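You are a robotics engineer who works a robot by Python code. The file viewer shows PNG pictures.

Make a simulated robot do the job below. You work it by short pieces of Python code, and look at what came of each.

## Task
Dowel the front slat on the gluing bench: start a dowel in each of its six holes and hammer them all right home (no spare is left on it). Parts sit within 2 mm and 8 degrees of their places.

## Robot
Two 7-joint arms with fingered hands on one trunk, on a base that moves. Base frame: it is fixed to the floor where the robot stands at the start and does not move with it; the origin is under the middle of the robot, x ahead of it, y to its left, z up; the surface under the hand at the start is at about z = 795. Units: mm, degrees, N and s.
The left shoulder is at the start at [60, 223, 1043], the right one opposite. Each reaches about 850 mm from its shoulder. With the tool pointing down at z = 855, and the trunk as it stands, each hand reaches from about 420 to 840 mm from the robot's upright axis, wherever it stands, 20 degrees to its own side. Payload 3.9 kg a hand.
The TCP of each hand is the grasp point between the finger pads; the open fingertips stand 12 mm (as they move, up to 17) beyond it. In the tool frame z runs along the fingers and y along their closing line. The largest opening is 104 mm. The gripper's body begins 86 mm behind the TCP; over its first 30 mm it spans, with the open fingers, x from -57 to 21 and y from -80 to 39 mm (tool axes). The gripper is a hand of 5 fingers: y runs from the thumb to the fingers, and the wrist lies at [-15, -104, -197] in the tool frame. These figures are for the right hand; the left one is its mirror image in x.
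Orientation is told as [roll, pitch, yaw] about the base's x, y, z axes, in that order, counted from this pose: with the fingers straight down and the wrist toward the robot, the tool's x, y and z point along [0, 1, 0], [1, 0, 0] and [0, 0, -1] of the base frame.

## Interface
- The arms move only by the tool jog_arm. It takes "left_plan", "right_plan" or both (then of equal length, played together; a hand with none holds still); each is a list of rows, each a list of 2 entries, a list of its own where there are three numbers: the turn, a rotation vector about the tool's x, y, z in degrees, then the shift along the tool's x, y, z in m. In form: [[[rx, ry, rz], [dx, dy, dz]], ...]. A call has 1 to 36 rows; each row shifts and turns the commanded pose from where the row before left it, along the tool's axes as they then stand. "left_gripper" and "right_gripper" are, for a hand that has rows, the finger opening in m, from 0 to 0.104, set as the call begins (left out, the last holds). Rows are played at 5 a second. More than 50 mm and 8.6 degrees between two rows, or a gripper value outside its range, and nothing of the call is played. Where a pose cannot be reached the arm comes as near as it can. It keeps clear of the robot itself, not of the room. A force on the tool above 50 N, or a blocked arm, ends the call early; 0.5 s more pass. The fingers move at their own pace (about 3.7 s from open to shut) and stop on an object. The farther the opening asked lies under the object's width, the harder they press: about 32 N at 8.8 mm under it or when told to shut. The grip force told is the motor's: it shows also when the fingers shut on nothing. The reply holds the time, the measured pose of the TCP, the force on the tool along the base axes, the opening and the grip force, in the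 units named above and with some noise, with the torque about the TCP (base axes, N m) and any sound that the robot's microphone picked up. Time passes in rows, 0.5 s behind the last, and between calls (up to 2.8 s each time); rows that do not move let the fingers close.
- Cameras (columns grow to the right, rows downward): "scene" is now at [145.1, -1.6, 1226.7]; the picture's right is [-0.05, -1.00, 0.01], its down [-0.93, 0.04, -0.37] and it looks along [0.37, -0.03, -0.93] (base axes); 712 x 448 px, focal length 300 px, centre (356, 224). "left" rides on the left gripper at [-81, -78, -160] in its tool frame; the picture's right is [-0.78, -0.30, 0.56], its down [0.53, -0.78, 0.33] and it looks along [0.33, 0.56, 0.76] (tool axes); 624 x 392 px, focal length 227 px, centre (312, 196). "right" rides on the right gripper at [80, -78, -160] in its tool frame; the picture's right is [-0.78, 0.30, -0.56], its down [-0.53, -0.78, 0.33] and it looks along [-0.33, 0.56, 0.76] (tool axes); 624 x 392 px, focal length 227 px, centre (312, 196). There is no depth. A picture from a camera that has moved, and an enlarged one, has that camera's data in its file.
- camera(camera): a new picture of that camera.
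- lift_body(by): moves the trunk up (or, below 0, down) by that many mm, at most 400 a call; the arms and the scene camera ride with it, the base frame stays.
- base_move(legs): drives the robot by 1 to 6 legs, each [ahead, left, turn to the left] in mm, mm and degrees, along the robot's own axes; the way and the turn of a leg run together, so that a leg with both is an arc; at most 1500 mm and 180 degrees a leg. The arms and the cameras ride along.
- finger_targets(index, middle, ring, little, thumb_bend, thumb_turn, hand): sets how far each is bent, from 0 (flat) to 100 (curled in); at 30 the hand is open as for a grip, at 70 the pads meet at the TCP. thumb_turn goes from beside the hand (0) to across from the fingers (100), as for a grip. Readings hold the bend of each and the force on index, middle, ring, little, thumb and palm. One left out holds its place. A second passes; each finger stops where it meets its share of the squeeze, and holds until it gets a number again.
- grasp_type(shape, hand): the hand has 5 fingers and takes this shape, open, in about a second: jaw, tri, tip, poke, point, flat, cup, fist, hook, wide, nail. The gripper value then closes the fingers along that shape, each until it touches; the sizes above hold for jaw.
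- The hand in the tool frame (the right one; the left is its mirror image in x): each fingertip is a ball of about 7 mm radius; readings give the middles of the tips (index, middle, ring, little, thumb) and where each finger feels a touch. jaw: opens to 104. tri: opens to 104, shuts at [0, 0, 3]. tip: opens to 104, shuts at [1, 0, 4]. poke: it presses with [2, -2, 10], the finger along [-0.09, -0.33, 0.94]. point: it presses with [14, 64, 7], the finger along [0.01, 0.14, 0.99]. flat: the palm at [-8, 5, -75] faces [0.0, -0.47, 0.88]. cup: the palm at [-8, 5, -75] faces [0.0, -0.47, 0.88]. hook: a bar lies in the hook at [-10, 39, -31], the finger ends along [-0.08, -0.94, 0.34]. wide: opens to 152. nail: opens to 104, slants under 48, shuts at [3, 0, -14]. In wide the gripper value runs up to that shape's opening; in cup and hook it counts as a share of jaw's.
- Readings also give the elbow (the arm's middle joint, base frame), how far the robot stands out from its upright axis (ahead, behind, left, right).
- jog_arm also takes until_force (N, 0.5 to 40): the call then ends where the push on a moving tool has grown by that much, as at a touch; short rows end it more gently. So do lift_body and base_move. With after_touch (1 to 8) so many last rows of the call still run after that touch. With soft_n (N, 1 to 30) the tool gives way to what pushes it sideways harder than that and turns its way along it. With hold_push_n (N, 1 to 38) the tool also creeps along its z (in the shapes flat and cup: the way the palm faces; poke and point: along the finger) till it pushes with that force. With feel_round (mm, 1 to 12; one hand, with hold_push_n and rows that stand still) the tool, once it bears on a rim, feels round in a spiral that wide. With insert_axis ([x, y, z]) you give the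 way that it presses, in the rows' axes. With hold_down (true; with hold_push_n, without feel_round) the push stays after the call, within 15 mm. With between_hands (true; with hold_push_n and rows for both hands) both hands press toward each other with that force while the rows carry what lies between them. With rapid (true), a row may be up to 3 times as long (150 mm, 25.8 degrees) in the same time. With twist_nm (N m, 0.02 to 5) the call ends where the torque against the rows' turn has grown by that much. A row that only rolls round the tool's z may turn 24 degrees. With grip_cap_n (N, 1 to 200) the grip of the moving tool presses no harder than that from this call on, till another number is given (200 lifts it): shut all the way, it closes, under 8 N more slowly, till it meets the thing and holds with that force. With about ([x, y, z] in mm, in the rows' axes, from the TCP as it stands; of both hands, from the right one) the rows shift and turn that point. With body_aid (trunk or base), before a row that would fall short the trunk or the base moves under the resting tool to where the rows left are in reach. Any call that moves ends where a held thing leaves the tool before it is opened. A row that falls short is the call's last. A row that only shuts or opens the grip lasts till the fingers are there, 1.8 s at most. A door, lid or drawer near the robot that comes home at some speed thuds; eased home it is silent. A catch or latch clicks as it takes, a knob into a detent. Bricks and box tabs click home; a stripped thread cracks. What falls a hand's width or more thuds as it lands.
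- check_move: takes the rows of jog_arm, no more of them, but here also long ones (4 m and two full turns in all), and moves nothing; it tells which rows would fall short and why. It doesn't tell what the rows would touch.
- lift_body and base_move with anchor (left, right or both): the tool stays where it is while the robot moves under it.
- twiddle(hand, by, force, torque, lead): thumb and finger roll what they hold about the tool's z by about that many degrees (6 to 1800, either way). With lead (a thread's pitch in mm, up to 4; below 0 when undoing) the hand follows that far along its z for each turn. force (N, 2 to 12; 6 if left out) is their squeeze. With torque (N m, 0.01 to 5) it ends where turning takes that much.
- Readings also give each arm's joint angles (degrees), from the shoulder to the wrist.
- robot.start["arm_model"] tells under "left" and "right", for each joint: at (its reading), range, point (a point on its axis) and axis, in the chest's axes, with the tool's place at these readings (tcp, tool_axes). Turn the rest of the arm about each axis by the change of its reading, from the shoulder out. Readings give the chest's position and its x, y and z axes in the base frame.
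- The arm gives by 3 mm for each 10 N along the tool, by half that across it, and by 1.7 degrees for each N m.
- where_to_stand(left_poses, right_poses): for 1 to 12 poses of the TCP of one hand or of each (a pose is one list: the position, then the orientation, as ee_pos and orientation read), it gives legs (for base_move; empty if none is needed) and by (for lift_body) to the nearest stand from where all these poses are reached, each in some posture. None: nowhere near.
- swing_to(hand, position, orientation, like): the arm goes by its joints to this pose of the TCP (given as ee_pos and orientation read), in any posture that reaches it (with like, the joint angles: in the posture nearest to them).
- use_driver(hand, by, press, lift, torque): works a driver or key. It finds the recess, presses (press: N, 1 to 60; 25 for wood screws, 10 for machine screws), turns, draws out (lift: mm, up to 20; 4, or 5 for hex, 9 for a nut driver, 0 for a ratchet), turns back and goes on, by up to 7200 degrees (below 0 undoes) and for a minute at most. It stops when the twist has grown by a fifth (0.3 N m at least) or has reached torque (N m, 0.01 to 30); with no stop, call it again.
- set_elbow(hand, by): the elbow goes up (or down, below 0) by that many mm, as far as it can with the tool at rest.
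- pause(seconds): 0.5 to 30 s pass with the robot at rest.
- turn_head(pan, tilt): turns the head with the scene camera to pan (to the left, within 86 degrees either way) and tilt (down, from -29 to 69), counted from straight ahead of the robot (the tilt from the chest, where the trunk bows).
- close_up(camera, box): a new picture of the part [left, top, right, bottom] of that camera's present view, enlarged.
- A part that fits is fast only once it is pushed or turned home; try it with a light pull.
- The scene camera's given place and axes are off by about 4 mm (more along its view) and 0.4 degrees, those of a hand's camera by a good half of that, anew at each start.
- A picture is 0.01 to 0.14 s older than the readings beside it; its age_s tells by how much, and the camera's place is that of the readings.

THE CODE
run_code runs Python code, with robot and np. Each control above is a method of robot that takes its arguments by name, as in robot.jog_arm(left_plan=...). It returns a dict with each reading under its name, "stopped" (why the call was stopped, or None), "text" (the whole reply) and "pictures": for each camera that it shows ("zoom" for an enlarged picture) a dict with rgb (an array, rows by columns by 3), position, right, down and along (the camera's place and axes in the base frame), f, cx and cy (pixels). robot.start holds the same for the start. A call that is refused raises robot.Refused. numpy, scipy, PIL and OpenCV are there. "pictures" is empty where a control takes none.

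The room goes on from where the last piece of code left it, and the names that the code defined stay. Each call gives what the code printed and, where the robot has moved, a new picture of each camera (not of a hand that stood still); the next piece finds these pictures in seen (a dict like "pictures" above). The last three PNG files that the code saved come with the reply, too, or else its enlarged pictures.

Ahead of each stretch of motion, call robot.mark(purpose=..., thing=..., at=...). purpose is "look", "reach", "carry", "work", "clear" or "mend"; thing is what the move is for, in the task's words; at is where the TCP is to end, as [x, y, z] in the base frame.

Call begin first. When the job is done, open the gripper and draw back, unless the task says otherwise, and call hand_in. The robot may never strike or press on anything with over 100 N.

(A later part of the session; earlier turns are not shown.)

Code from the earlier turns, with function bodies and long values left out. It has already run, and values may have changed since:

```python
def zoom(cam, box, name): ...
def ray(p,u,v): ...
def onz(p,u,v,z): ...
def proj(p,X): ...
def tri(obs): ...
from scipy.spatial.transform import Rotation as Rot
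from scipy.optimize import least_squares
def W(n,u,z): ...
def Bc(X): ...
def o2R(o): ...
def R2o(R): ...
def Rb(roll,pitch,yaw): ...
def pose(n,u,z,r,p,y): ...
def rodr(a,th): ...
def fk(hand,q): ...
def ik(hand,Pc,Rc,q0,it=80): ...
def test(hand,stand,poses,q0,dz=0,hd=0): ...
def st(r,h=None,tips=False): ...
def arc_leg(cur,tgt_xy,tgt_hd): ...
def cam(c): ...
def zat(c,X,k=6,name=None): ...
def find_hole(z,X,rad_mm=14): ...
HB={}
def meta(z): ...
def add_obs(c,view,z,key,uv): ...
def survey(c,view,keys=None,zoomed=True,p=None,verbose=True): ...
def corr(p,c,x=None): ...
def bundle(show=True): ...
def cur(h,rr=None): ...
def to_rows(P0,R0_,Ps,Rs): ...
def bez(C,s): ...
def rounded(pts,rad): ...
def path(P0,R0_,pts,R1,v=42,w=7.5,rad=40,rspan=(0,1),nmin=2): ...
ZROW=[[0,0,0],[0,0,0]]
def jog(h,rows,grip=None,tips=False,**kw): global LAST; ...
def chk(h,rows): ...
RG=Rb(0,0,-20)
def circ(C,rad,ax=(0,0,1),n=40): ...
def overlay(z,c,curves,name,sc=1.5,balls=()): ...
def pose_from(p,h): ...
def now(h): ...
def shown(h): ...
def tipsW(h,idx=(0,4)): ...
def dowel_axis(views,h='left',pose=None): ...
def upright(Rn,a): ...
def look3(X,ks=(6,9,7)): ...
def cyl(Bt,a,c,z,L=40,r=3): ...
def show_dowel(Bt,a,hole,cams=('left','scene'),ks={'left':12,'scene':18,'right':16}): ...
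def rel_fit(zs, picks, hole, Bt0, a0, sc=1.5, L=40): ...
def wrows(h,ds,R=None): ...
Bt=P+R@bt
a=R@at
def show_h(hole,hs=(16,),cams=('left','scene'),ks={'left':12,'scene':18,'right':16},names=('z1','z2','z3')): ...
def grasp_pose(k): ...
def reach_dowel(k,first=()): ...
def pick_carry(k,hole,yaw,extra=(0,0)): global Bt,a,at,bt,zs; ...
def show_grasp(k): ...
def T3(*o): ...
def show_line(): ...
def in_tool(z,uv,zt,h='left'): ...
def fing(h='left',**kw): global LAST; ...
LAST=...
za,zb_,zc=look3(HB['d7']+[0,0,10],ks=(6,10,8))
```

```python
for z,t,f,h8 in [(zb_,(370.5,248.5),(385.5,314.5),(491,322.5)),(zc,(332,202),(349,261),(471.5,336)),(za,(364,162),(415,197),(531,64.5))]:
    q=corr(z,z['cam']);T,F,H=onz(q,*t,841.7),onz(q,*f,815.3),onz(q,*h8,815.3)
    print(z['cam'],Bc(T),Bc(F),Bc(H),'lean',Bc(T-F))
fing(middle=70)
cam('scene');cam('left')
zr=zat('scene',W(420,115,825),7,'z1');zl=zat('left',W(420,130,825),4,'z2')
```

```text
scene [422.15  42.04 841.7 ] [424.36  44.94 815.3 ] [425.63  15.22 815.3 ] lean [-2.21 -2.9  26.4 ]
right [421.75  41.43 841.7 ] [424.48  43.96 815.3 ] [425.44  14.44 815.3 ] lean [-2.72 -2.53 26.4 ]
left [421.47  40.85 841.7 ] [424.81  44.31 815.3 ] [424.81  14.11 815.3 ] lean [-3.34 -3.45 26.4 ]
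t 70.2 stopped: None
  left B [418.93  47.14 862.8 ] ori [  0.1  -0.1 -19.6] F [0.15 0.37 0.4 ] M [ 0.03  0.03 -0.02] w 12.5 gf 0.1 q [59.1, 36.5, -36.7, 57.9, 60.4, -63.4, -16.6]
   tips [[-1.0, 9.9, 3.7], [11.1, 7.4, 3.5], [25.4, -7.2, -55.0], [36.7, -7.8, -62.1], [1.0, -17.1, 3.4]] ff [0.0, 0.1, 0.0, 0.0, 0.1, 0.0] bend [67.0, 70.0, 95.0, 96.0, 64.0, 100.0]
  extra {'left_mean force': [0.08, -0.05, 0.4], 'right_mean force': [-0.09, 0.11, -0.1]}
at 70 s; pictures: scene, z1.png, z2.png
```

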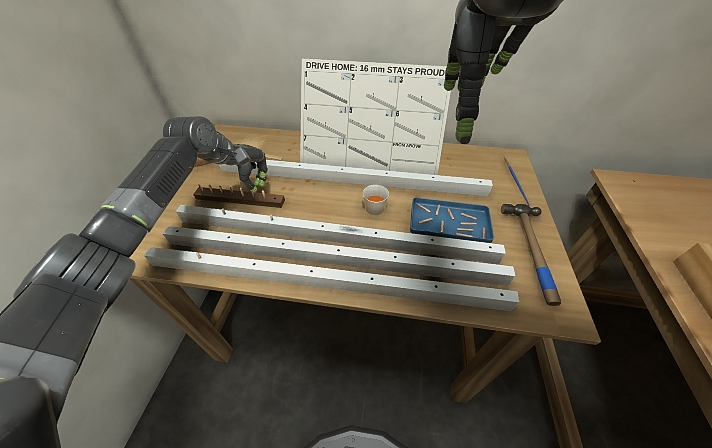

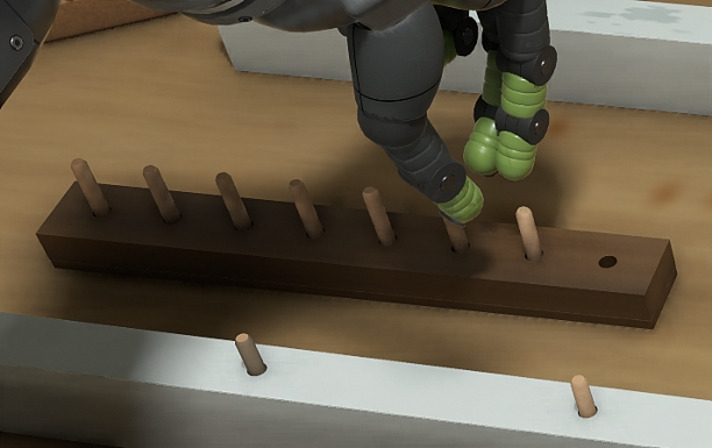

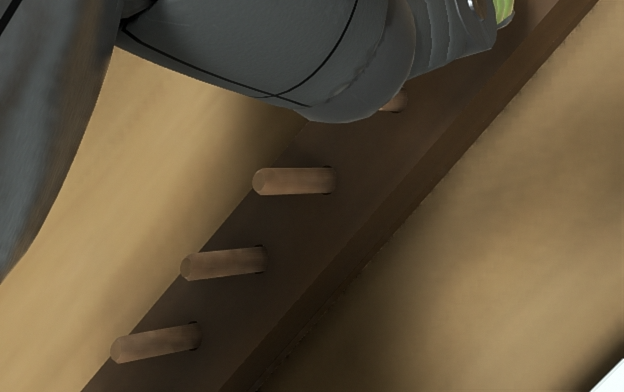

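```python
q=corr(zr,'scene')
for i,uv in enumerate([(77.5,163),(150,170),(222.5,177),(296,184),(370,191)]):
    HB['d%d'%(i+1)]=onz(q,*uv,841.8)-W(.4,.5,0);print(i+1,Bc(HB['d%d'%(i+1)]))
HB['d6']=2*HB['d5']-HB['d4']
print([Bc(onz(corr(zl,'left'),*uv,841.8)) for uv in [(258,182),(186,267.5),(116,350.5)]])
P,R=now('left')
Rl=RG@Rot.from_rotvec([0,np.radians(5.5),0]).as_matrix();print(Bc(Rl[:,2]),Bc((F-T)/np.linalg.norm(F-T)))
Xp=T+0.34*(F-T);Pl=Xp-Rl@np.array([2.6,-0.6,3.5])
robot.mark(purpose='reach',thing='dowel in the rack',at=Pl.tolist())
GO=np.array([3.5,1.0,-5.5])
jog('left',path(P,R,[Pl+Rl@[0,3.5,-14],Pl],Rl,v=8,w=3,rad=6,rspan=(0,.7)),tips=True);shown('left');zs=show_line()
```

```text
1 [421.72 223.37 841.8 ]
2 [422.05 193.38 841.8 ]
3 [422.38 163.59 841.8 ]
4 [422.76 133.64 841.8 ]
5 [423.16 103.69 841.8 ]
[array([423.41, 133.46, 841.8 ]), array([423.02, 163.07, 841.8 ]), array([422.65, 192.76, 841.8 ])]
[ 0.03  0.09 -1.  ] [ 0.12  0.13 -0.98]
t 71.9 stopped: None
  left B [421.58  39.97 835.4 ] ori [  5.8   0.2 -20.1] F [0.02 0.32 1.1 ] M [0.03 0.01 0.03] w 12.5 gf 0.0 q [56.9, 35.4, -39.3, 59.9, 54.2, -59.5, -14.1]
   tips [[-1.0, 9.9, 3.7], [11.1, 7.4, 3.5], [25.4, -7.2, -55.0], [36.7, -7.8, -62.1], [1.0, -17.1, 3.4]] ff [0.0, 0.0, 0.0, 0.0, 0.0, 0.0] bend [67.0, 70.0, 95.0, 96.0, 64.0, 100.0]
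  extra {"left joints allow a turn about the tool's z of": [40.0, -110.0]}
  now [422.1   39.24 835.68] [  5.55   0.32 -20.11]
at 72 s; pictures: scene, left, z1.png, z2.png, z3.png
```

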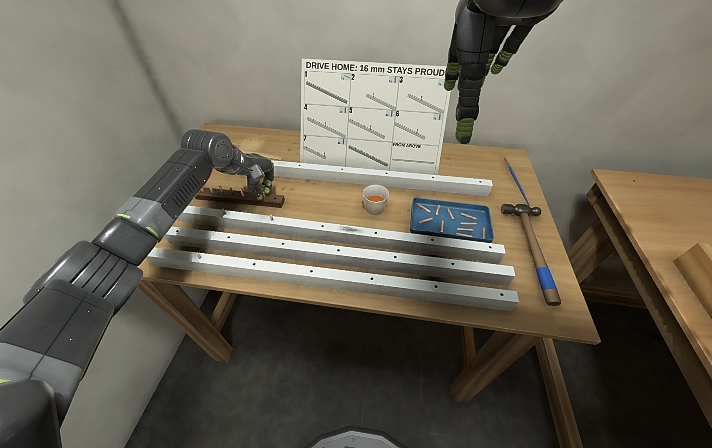

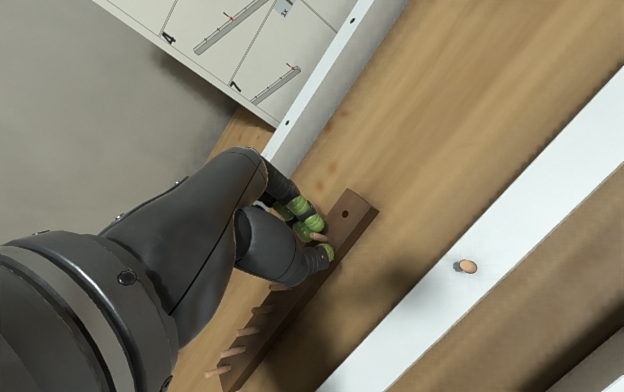

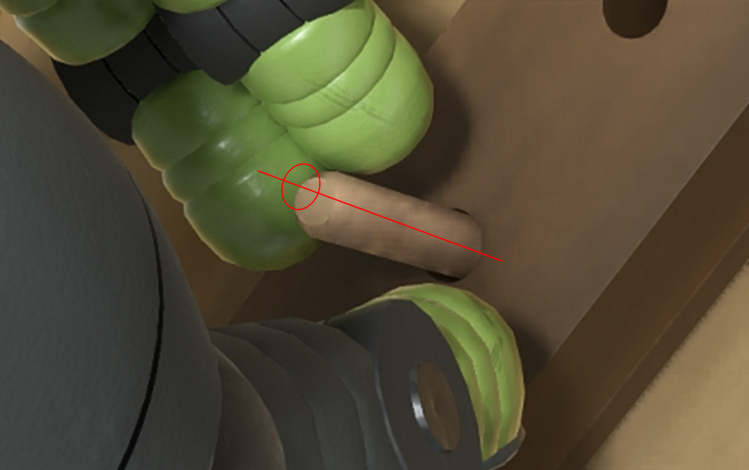

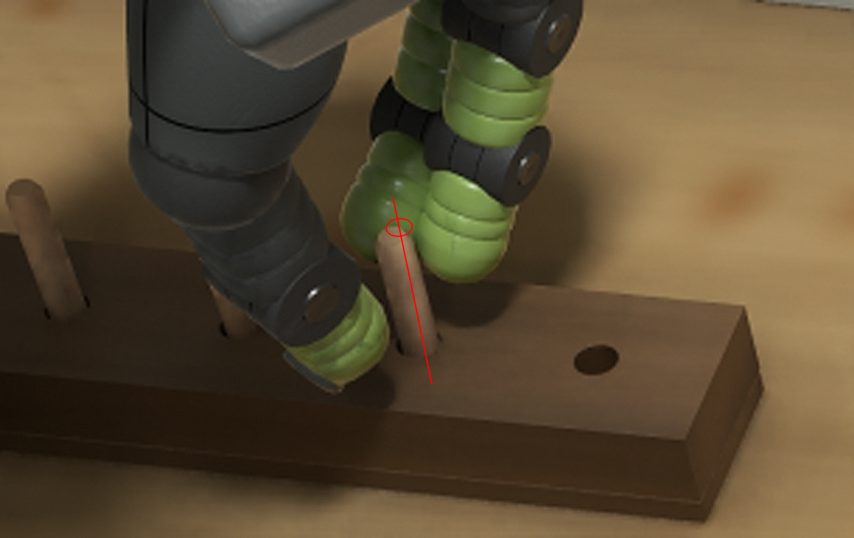

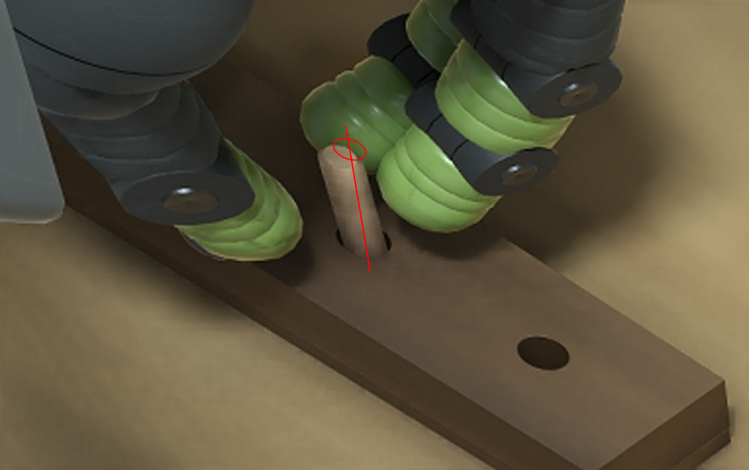

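```python
fing(thumb_bend=71.5);shown('left');zs=show_line()
```

```text
t 72.8 stopped: None
  left B [421.62  40.06 835.5 ] ori [  5.8   0.2 -20.1] F [-0.34  0.24 -0.3 ] M [ 0.01 -0.04 -0.04] w 4.0 gf 0.1 q [56.9, 35.4, -39.3, 59.9, 54.2, -59.5, -14.2]
   tips [[-1.0, 9.9, 3.7], [11.1, 7.4, 3.5], [25.4, -7.2, -55.0], [36.7, -7.8, -62.1], [-0.1, -8.5, 2.8]] ff [0.0, 0.0, 0.0, 0.1, 0.3, 0.1] bend [66.0, 70.0, 95.0, 96.0, 69.0, 100.0]
  extra {'left_mean force': [-0.22, -0.01, 0.21], 'right_mean force': [0.1, 0.16, -0.29]}
  now [422.15  39.31 835.78] [  5.54   0.32 -20.11]
at 73 s; pictures: scene, left, z1.png, z2.png, z3.png
```

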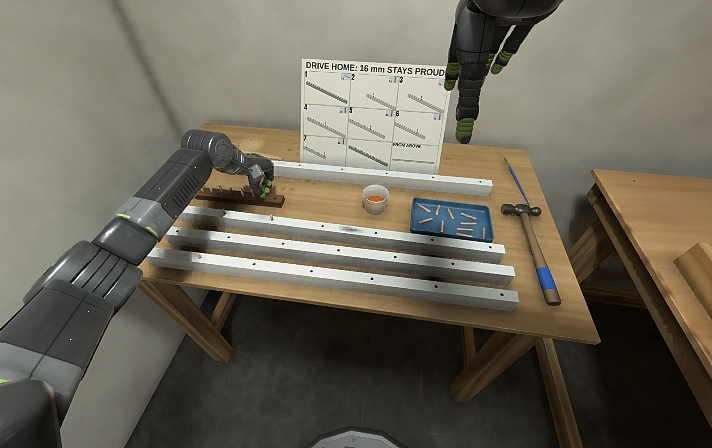

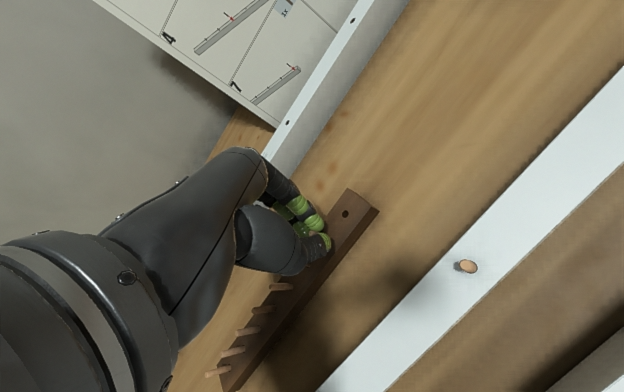

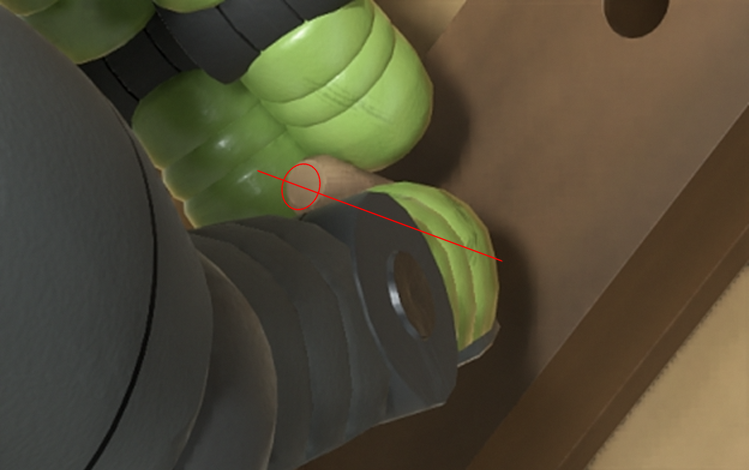

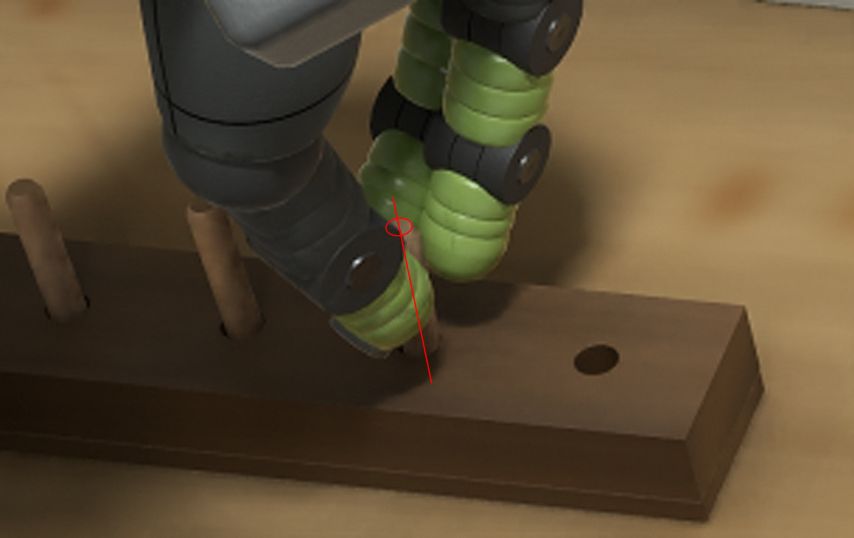

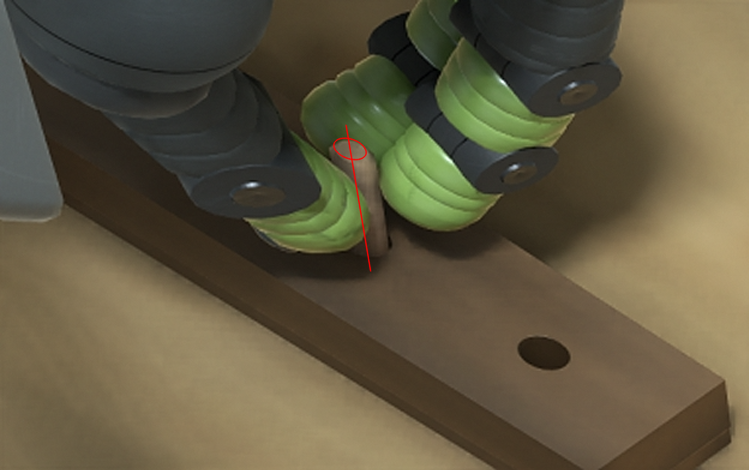

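```python
fing(thumb_bend=73);shown('left');zs=show_line()
```

```text
t 73.9 stopped: None
  left B [421.53  40.1  835.4 ] ori [  5.8   0.2 -20.1] F [-0.46 -0.89 -0.6 ] M [-0.04 -0.01  0.01] w 0.2 gf 4.7 q [56.9, 35.4, -39.3, 59.9, 54.2, -59.5, -14.2]
   tips [[-1.3, 12.9, 5.5], [11.0, 8.6, 4.6], [25.4, -7.2, -55.0], [36.7, -7.8, -62.1], [-1.5, -0.7, -0.3]] ff [2.2, 2.7, 0.0, 0.0, 4.3, 0.0] bend [63.0, 68.0, 95.0, 96.0, 74.0, 100.0]
  extra {'left_mean force': [0.15, 0.36, -0.1], 'left_touch': [[2.0, 8.1, 4.5], [6.1, 7.2, 4.5], None, None, [2.0, 4.2, 0.7]], 'right_mean force': [0.28, 0.04, -0.02]}
  now [422.12  39.31 835.71] [  5.54   0.3  -20.12]
at 74 s; pictures: scene, left, z1.png, z2.png, z3.png
```

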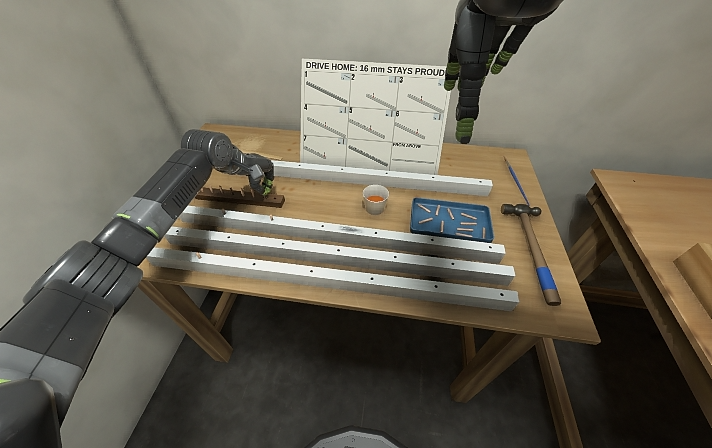

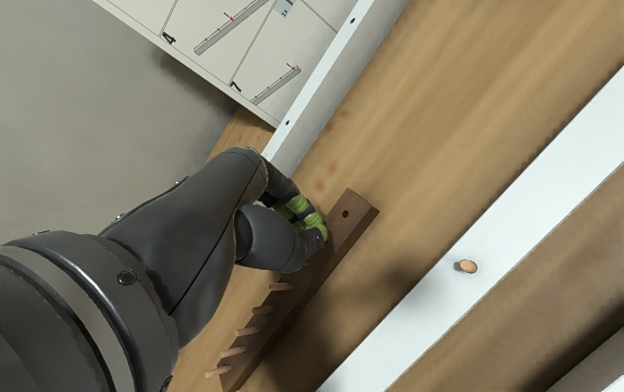

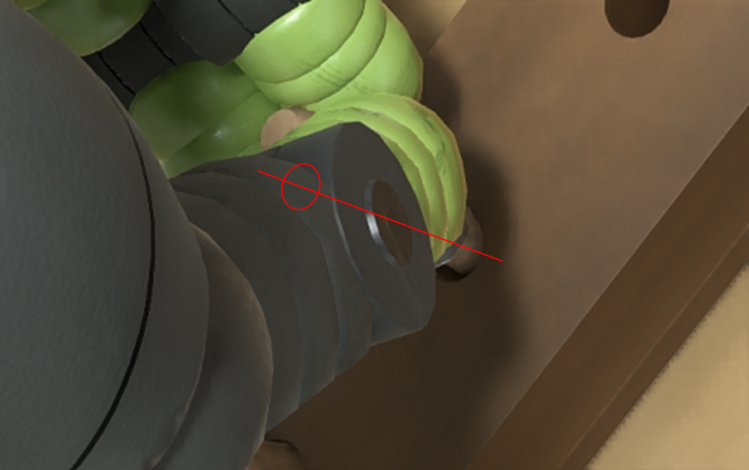

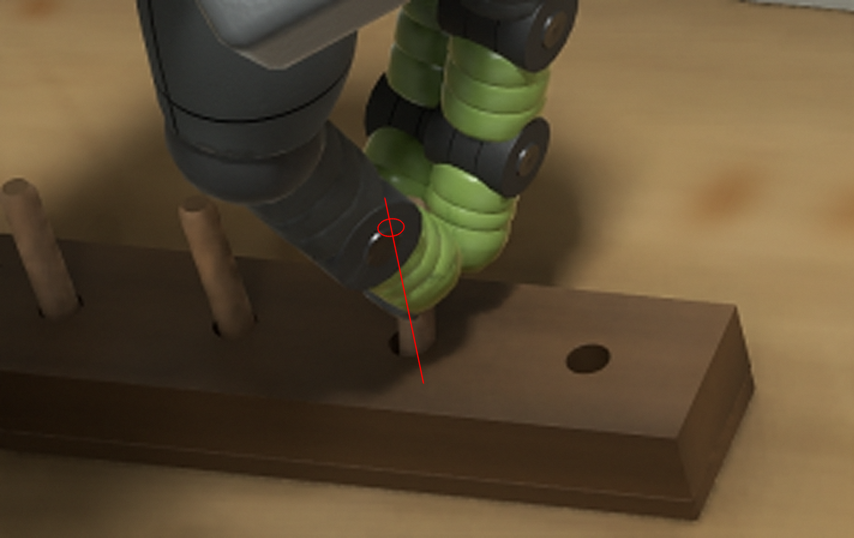

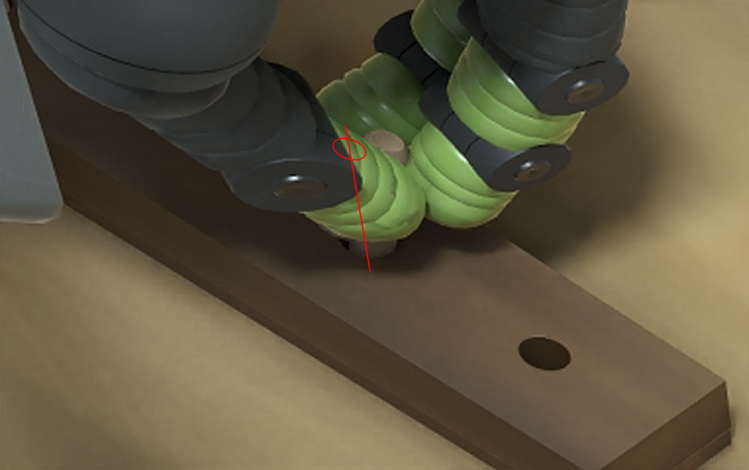

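```python
fing(thumb_bend=71.3);shown('left');zs=show_line()
```

```text
t 75.1 stopped: None
  left B [421.66  40.16 835.4 ] ori [  5.8   0.2 -20.1] F [ 0.13  0.59 -0.9 ] M [ 0.    0.01 -0.04] w 4.7 gf 0.4 q [56.9, 35.4, -39.3, 59.9, 54.2, -59.5, -14.2]
   tips [[-1.3, 12.9, 5.5], [10.8, 6.7, 4.1], [25.4, -7.2, -55.0], [36.7, -7.8, -62.1], [-0.9, -7.1, 2.5]] ff [0.0, 0.0, 0.1, 0.0, 0.1, 0.0] bend [64.0, 69.0, 95.0, 96.0, 68.0, 100.0]
  extra {'left_mean force': [-0.12, 0.28, 0.01], 'right_mean force': [-0.08, 0.03, -0.14]}
  now [422.15  39.29 835.77] [  5.54   0.32 -20.11]
at 75 s; pictures: scene, left, z1.png, z2.png, z3.png
```

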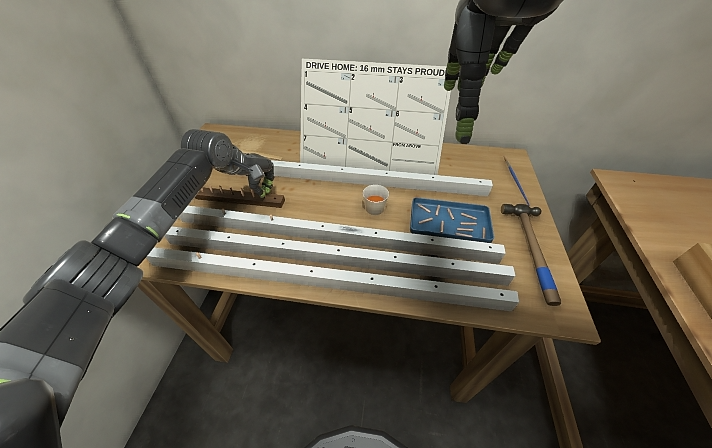

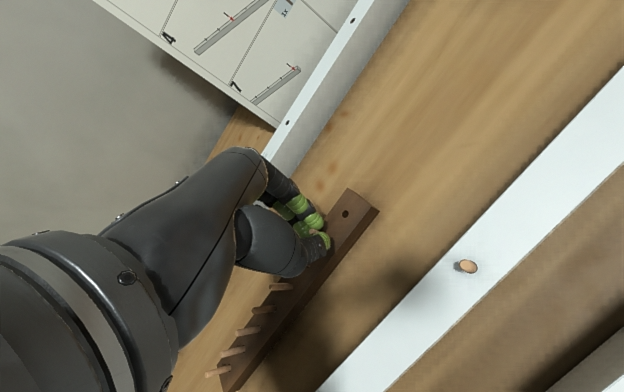

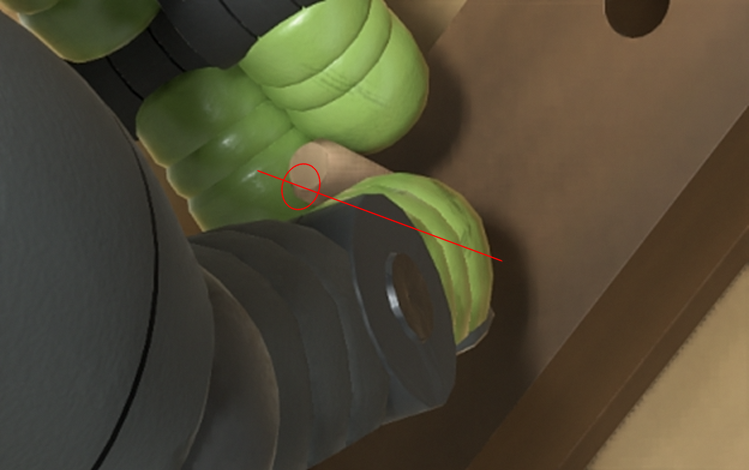

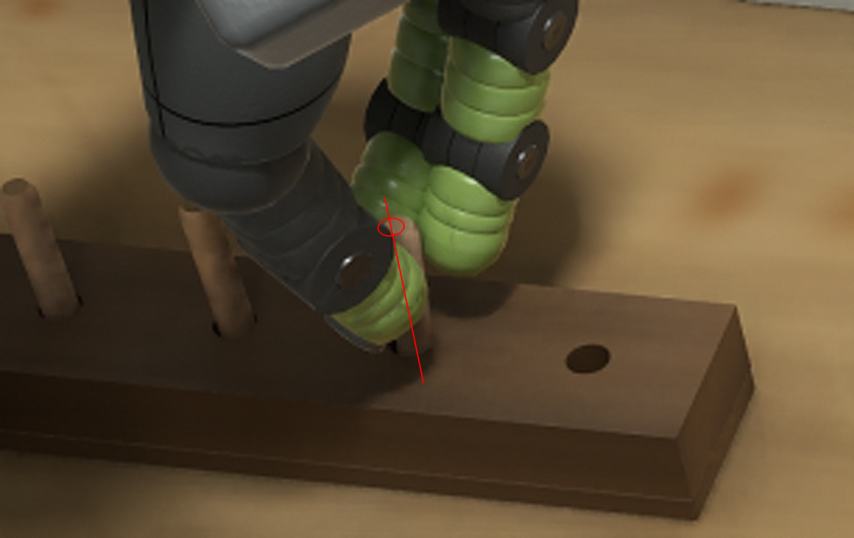

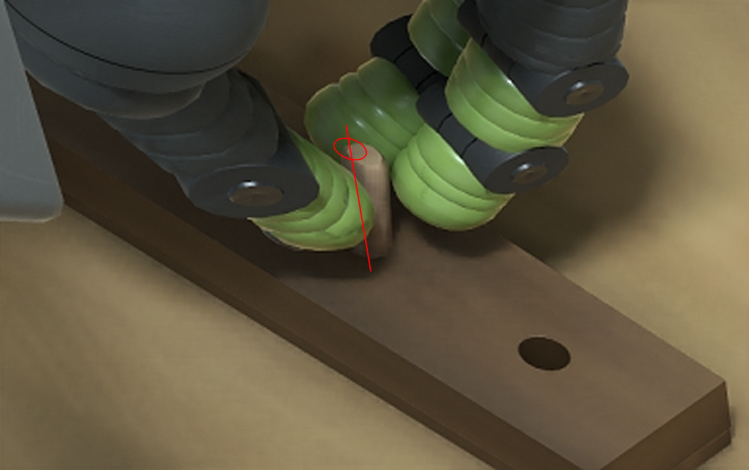

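```python
jog('left',[[[0,0,0],[0.0005,-0.003,0]]])
fing(thumb_bend=72.4);shown('left');GO=np.array([2.5,4.5,-5.5]);zs=show_line()
```

```text
t 75.8 stopped: None
  left B [420.24  40.93 837.3 ] ori [  5.8   0.2 -20.1] F [-0.03 -0.63  0.3 ] M [0.01 0.02 0.01] w 4.4 gf 0.5 q [56.5, 35.8, -39.2, 60.5, 54.3, -59.6, -14.0]
  extra {"left joints allow a turn about the tool's z of": [40.0, -110.0]}
t 77.1 stopped: None
  left B [420.41  40.54 837.6 ] ori [  5.8   0.2 -20.1] F [-0.41 -0.48  0.8 ] M [-0.03  0.02 -0.01] w 2.4 gf 2.2 q [56.5, 35.8, -39.2, 60.5, 54.3, -59.6, -14.0]
   tips [[-1.2, 14.5, 4.7], [10.9, 7.4, 3.5], [25.4, -7.2, -55.0], [36.7, -7.8, -62.1], [0.2, -3.8, 1.8]] ff [1.5, 1.3, 0.0, 0.0, 1.5, 0.0] bend [63.0, 69.0, 95.0, 96.0, 70.0, 100.0]
  extra {'left_mean force': [0.02, 0.05, -0.16], 'left_touch': [[3.1, 11.6, 2.2], [4.9, 9.5, 2.6], None, None, [2.4, 2.6, 2.6]], 'right_mean force': [0.03, -0.22, 0.0]}
  now [420.4   40.22 836.71] [  5.56   0.25 -20.08]
at 77 s; pictures: scene, z1.png, z2.png, z3.png
```

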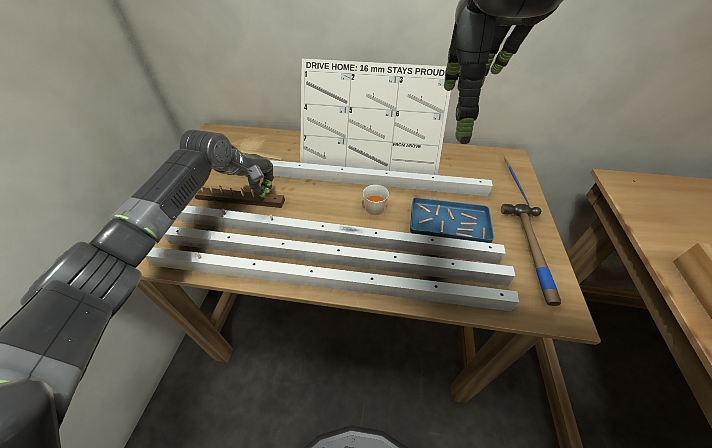

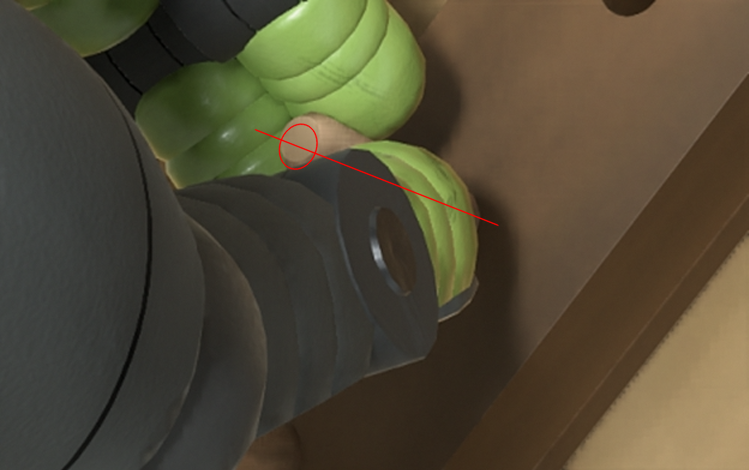

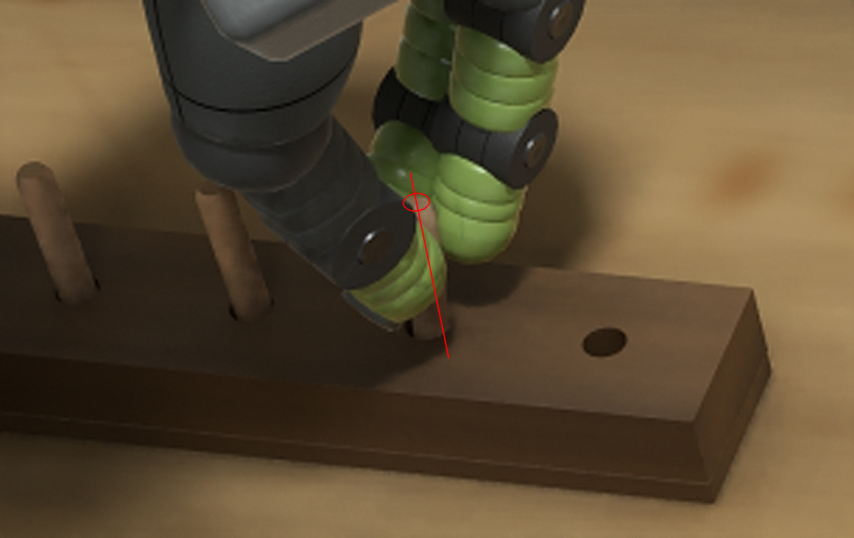

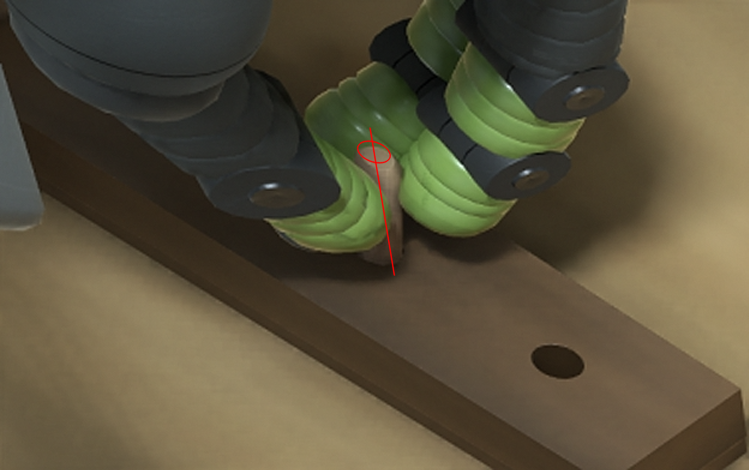

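```python
robot.mark(purpose='carry',thing='dowel to the second hole of the front slat',at=(HB['f2']+[0,0,42]).tolist())
jog('left',wrows('left',[[0,0,d] for d in (4,7,8,12,14,10)]),tips=True);P,R=shown('left')
za,zb_,zc=look3(P+[0,0,-15],ks=(7,11,9))
```

```text
t 78.8 stopped: None
  left B [419.39  39.87 891.9 ] ori [  5.8   0.2 -20.1] F [-0.48 -0.67 -0.2 ] M [-0.06 -0.02  0.05] w 2.5 gf 1.7 q [60.4, 37.4, -38.3, 64.6, 54.6, -66.4, -11.8]
   tips [[-1.2, 14.5, 4.7], [11.3, 6.4, 2.9], [25.4, -7.2, -55.0], [36.7, -7.8, -62.1], [0.2, -3.8, 1.8]] ff [1.2, 1.3, 0.1, 0.1, 1.4, 0.0] bend [63.0, 70.0, 95.0, 96.0, 70.0, 100.0]
  extra {'left_touch': [[2.3, 12.1, 1.8], [5.0, 7.6, 2.6], None, None, [2.5, 2.1, 2.7]], "left joints allow a turn about the tool's z of": [40.0, -120.0]}
  now [420.24  40.24 891.76] [  5.51   0.28 -19.99]
at 79 s; pictures: scene, left, z1.png, z2.png, z3.png
```

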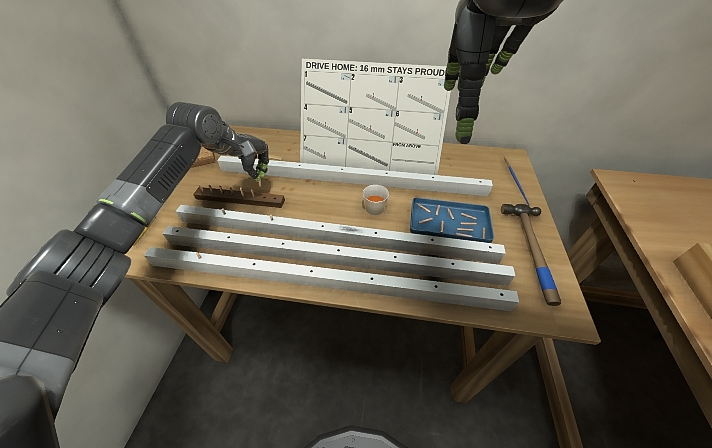

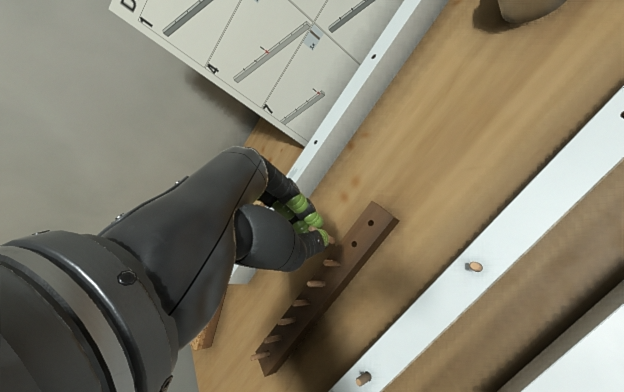

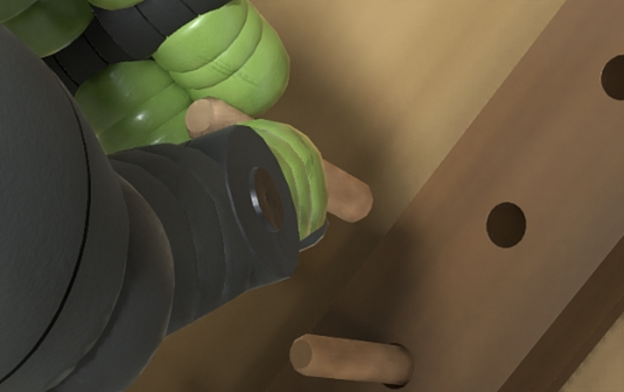

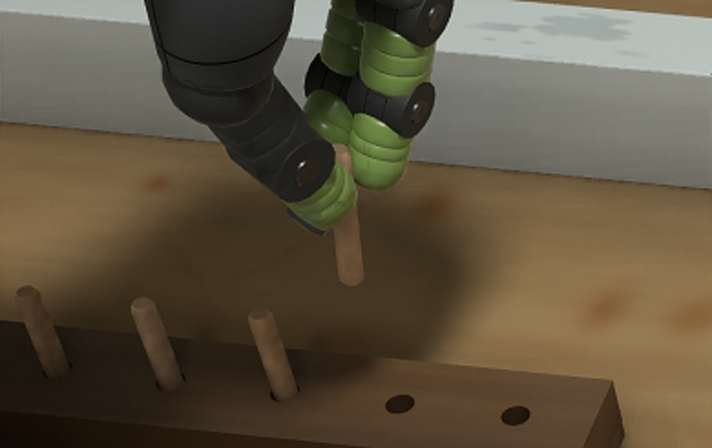

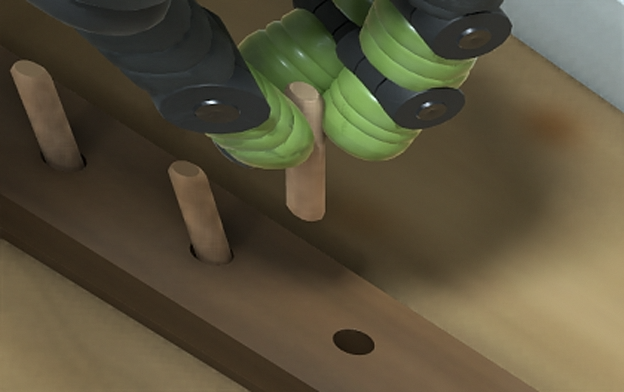

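```python
def fit_inhand(views,ztop,h='left'):
    # views: (zoom, top px, bottom px); the outer cameras get a free image offset of about 1 mm
    P,R=now(h);n=len(views)
    def res(x):
        a=np.r_[x[3:5],1];a/=np.linalg.norm(a);T=P+R@x[:3];Bm=T+R@a*40;e=[]
        for i,(z,t,b) in enumerate(views):
            q=corr(z,z['cam']);s=z['f']/((T-q['position'])@q['along']);off=x[5+2*i:7+2*i]
            if t is not None: e+=list(((proj(q,T)-t)/s+off)/0.3)
            if b is not None: e+=list(((proj(q,Bm)-b)/s+off)/0.3)
            e+=list(off/(0.1 if z['cam']==h else 0.8))
        return np.r_[e,(x[2]-ztop)/0.8,x[3:5]/0.3]
    s=least_squares(res,np.r_[2,4,ztop,0,0,np.zeros(2*n)]);a=np.r_[s.x[3:5],1];a/=np.linalg.norm(a)
    print('top',s.x[:3],'tip',s.x[:3]+40*a,'lean',np.degrees(a[:2]),'res',np.round(s.fun,1))
    return s.x[:3]+40*a,a
bt,at=fit_inhand([(za,(198,117),(359,205)),(zb_,(338,150),(351,280)),(zc,(302,90),(306,212))],-5.2)
for z,uv in [(za,(301,354.5)),(zb_,(260,314)),(zc,(184,168))]: print(Bc(onz(corr(z,z['cam']),*uv,841.8)))
print(Bc(HB['d6']))
def carry(hole,yaw,hov=7):
    global Bt,a
    P,R=now('left');Rh=upright(Rb(0,0,yaw),at);Ph=HB[hole]+[0,0,hov]-Rh@bt
    d=(Ph-P)*[1,1,0];d/=np.linalg.norm(d)
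    rows=path(P,R,[np.r_[(P+45*d)[:2],916],np.r_[Ph[:2],916],Ph],Rh,v=32,rad=[(30,40),(50,25)],rspan=(0,.8))
    c=robot.check_move(left_plan=rows)['text']
    assert c.startswith('every row'),c
    jog('left',rows,tips=True);P,R=shown('left');cam('scene');cam('right')
    Bt=P+R@bt;a=R@at;print('tip-hole',Bc(Bt-HB[hole]))
carry('f2',-20)
zs=show_dowel(Bt,a,HB['f2'],cams=('left','scene','right'))
```

```text
top [ 2.21  4.68 -5.12] tip [ 3.65  1.97 34.77] lean [ 2.07 -3.88] res [ 0.7  0.8 -0.  -0.1 -0.2 -0.2 -0.5 -0.6  0.8  0.2 -0.6  1.3  0.7 -0.1 -0.5 -0.4 -0.6  1.2  0.1  0.1 -0.2]
[425.77  74.36 841.8 ]
[424.22  74.11 841.8 ]
[424.39  73.95 841.8 ]
[423.57  73.75 841.8 ]
t 81.9 stopped: None
  left B [191.46 -18.99 877.8 ] ori [ -2.1  -3.9 -20.2] F [ 0.97 -0.27 -0.1 ] M [0.03 0.01 0.  ] w 2.5 gf 1.6 q [21.0, 68.3, -26.3, 123.2, 55.6, -56.8, 23.7]
   tips [[-1.2, 14.5, 4.7], [11.3, 6.4, 2.9], [25.4, -7.2, -55.0], [36.7, -7.8, -62.1], [0.2, -3.8, 1.8]] ff [1.2, 1.1, 0.0, 0.0, 1.4, 0.1] bend [63.0, 70.0, 95.0, 96.0, 70.0, 100.0]
  extra {'left_touch': [[2.8, 11.2, 1.9], [4.8, 8.3, 2.3], None, None, [1.9, 1.7, 3.2]], "left joints allow a turn about the tool's z of": [200.0, -70.0]}
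  now [192.12 -21.32 878.02] [ -2.11  -3.82 -20.24]
tip-hole [-1.14 -0.09  7.07]
at 82 s; pictures: scene, left, z1.png, z2.png, z3.png
```

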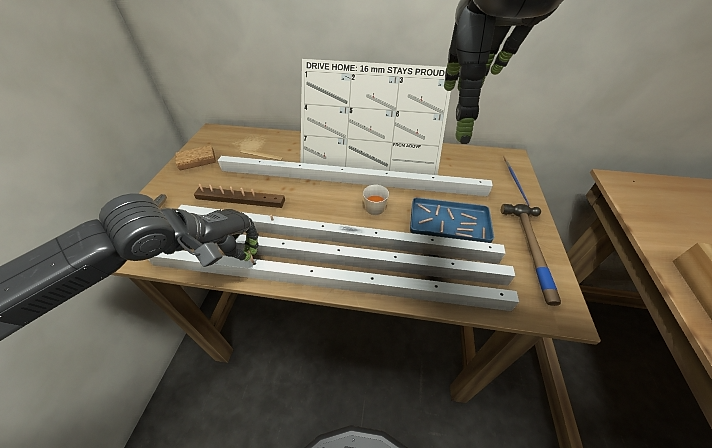

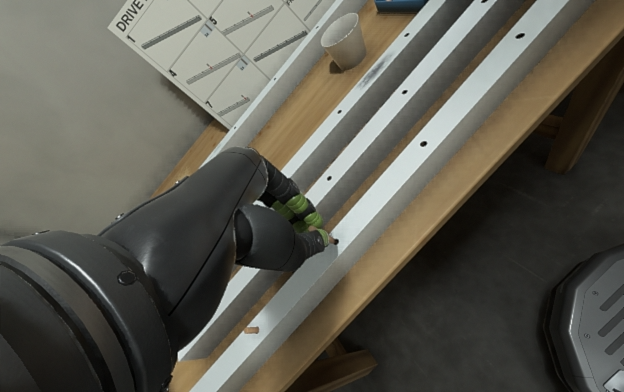

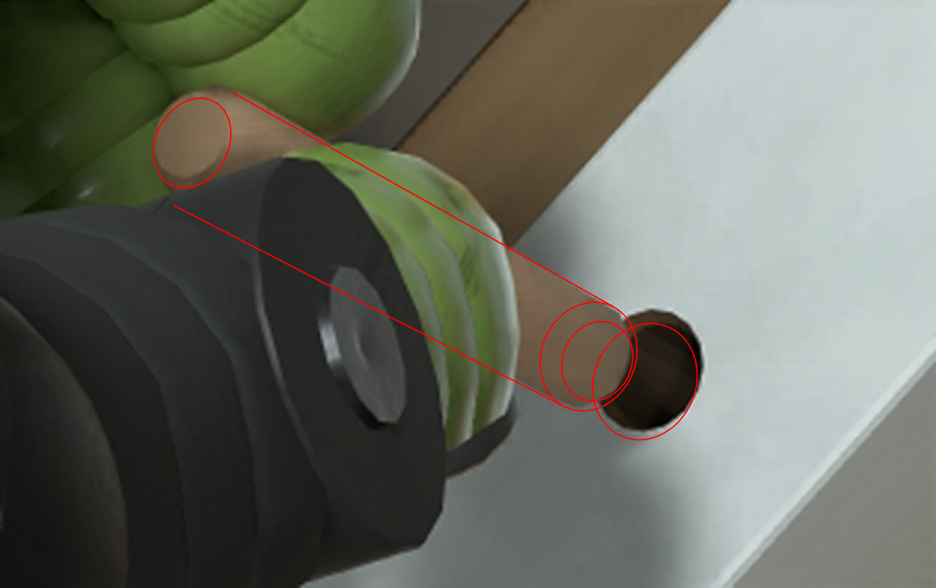

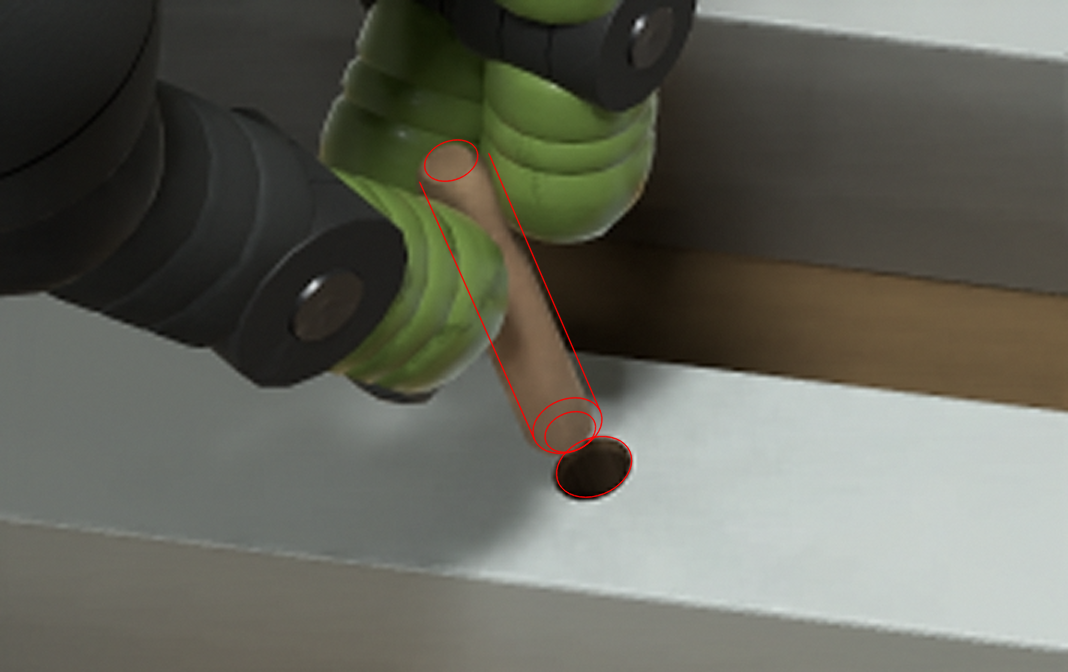

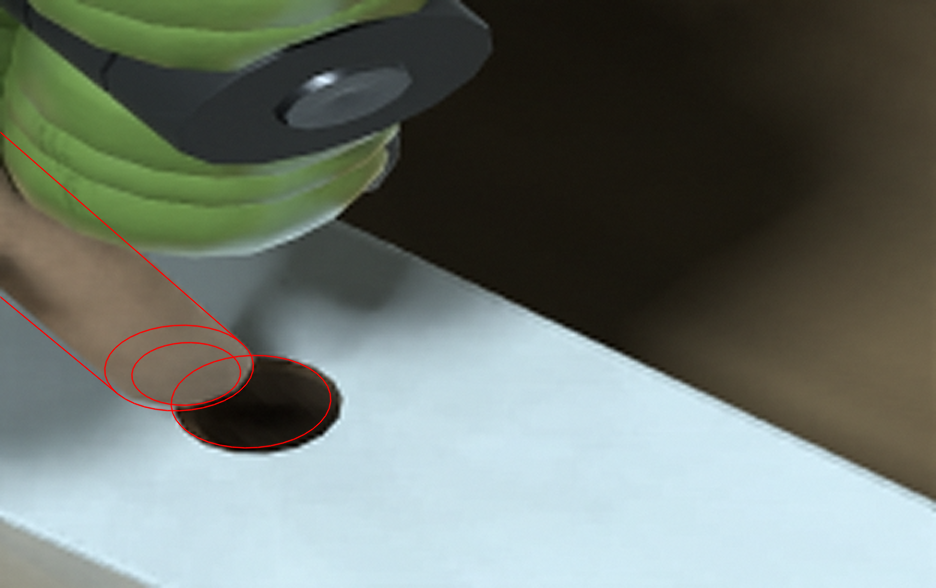

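```python
def to_mouth(hole,picks,h=1.5):
    global bt,at,Bt,a,zs
    P,R=now('left')
    Bt2,a2=rel_fit(zs,picks,HB[hole],Bt,a)
    bt=R.T@(Bt2-P);at=R.T@a2;d=HB[hole]+[0,0,h]-Bt2
    jog('left',wrows('left',[d*[.7,.7,.5],d*[.3,.3,.5]]));P,R=shown('left');cam('scene');cam('right')
    Bt=P+R@bt;a=R@at;print(Bc(Bt-HB[hole]))
    zs=show_dowel(Bt,a,HB[hole],cams=[z['cam'] for z in zs][:2])
to_mouth('f2',[((192,140),(595,362),(650,370)),((451,161),(563,433),(593,468)),(None,(183,371),(257,403))])
```

```text
tip-hole [-0.99  0.72  6.54] lean deg (n,u) [-0.4   0.52] res [ 0.19 -0.22  0.32 -0.77 -0.11  0.48 -0.83  0.12  0.04 -0.45 -0.06  0.32 -0.21  0.13  0.6  -0.27] sd [0.12 0.22 0.33 0.33 0.31]
t 82.8 stopped: None
  left B [192.8  -19.95 871.9 ] ori [ -1.9  -4.  -20.3] F [0.17 0.15 0.  ] M [-0.01  0.01  0.01] w 2.5 gf 1.4 q [20.7, 67.6, -26.8, 122.6, 54.8, -56.3, 23.5]
  extra {'left_touch': [[3.3, 11.7, 2.2], [5.1, 8.5, 2.1], None, None, [2.3, 2.9, 3.3]], "left joints allow a turn about the tool's z of": [200.0, -70.0]}
  now [194.48 -20.97 871.89] [ -2.1   -3.86 -20.14]
[1.39 1.07 0.42]
at 83 s; pictures: scene, left, z1.png, z2.png
```

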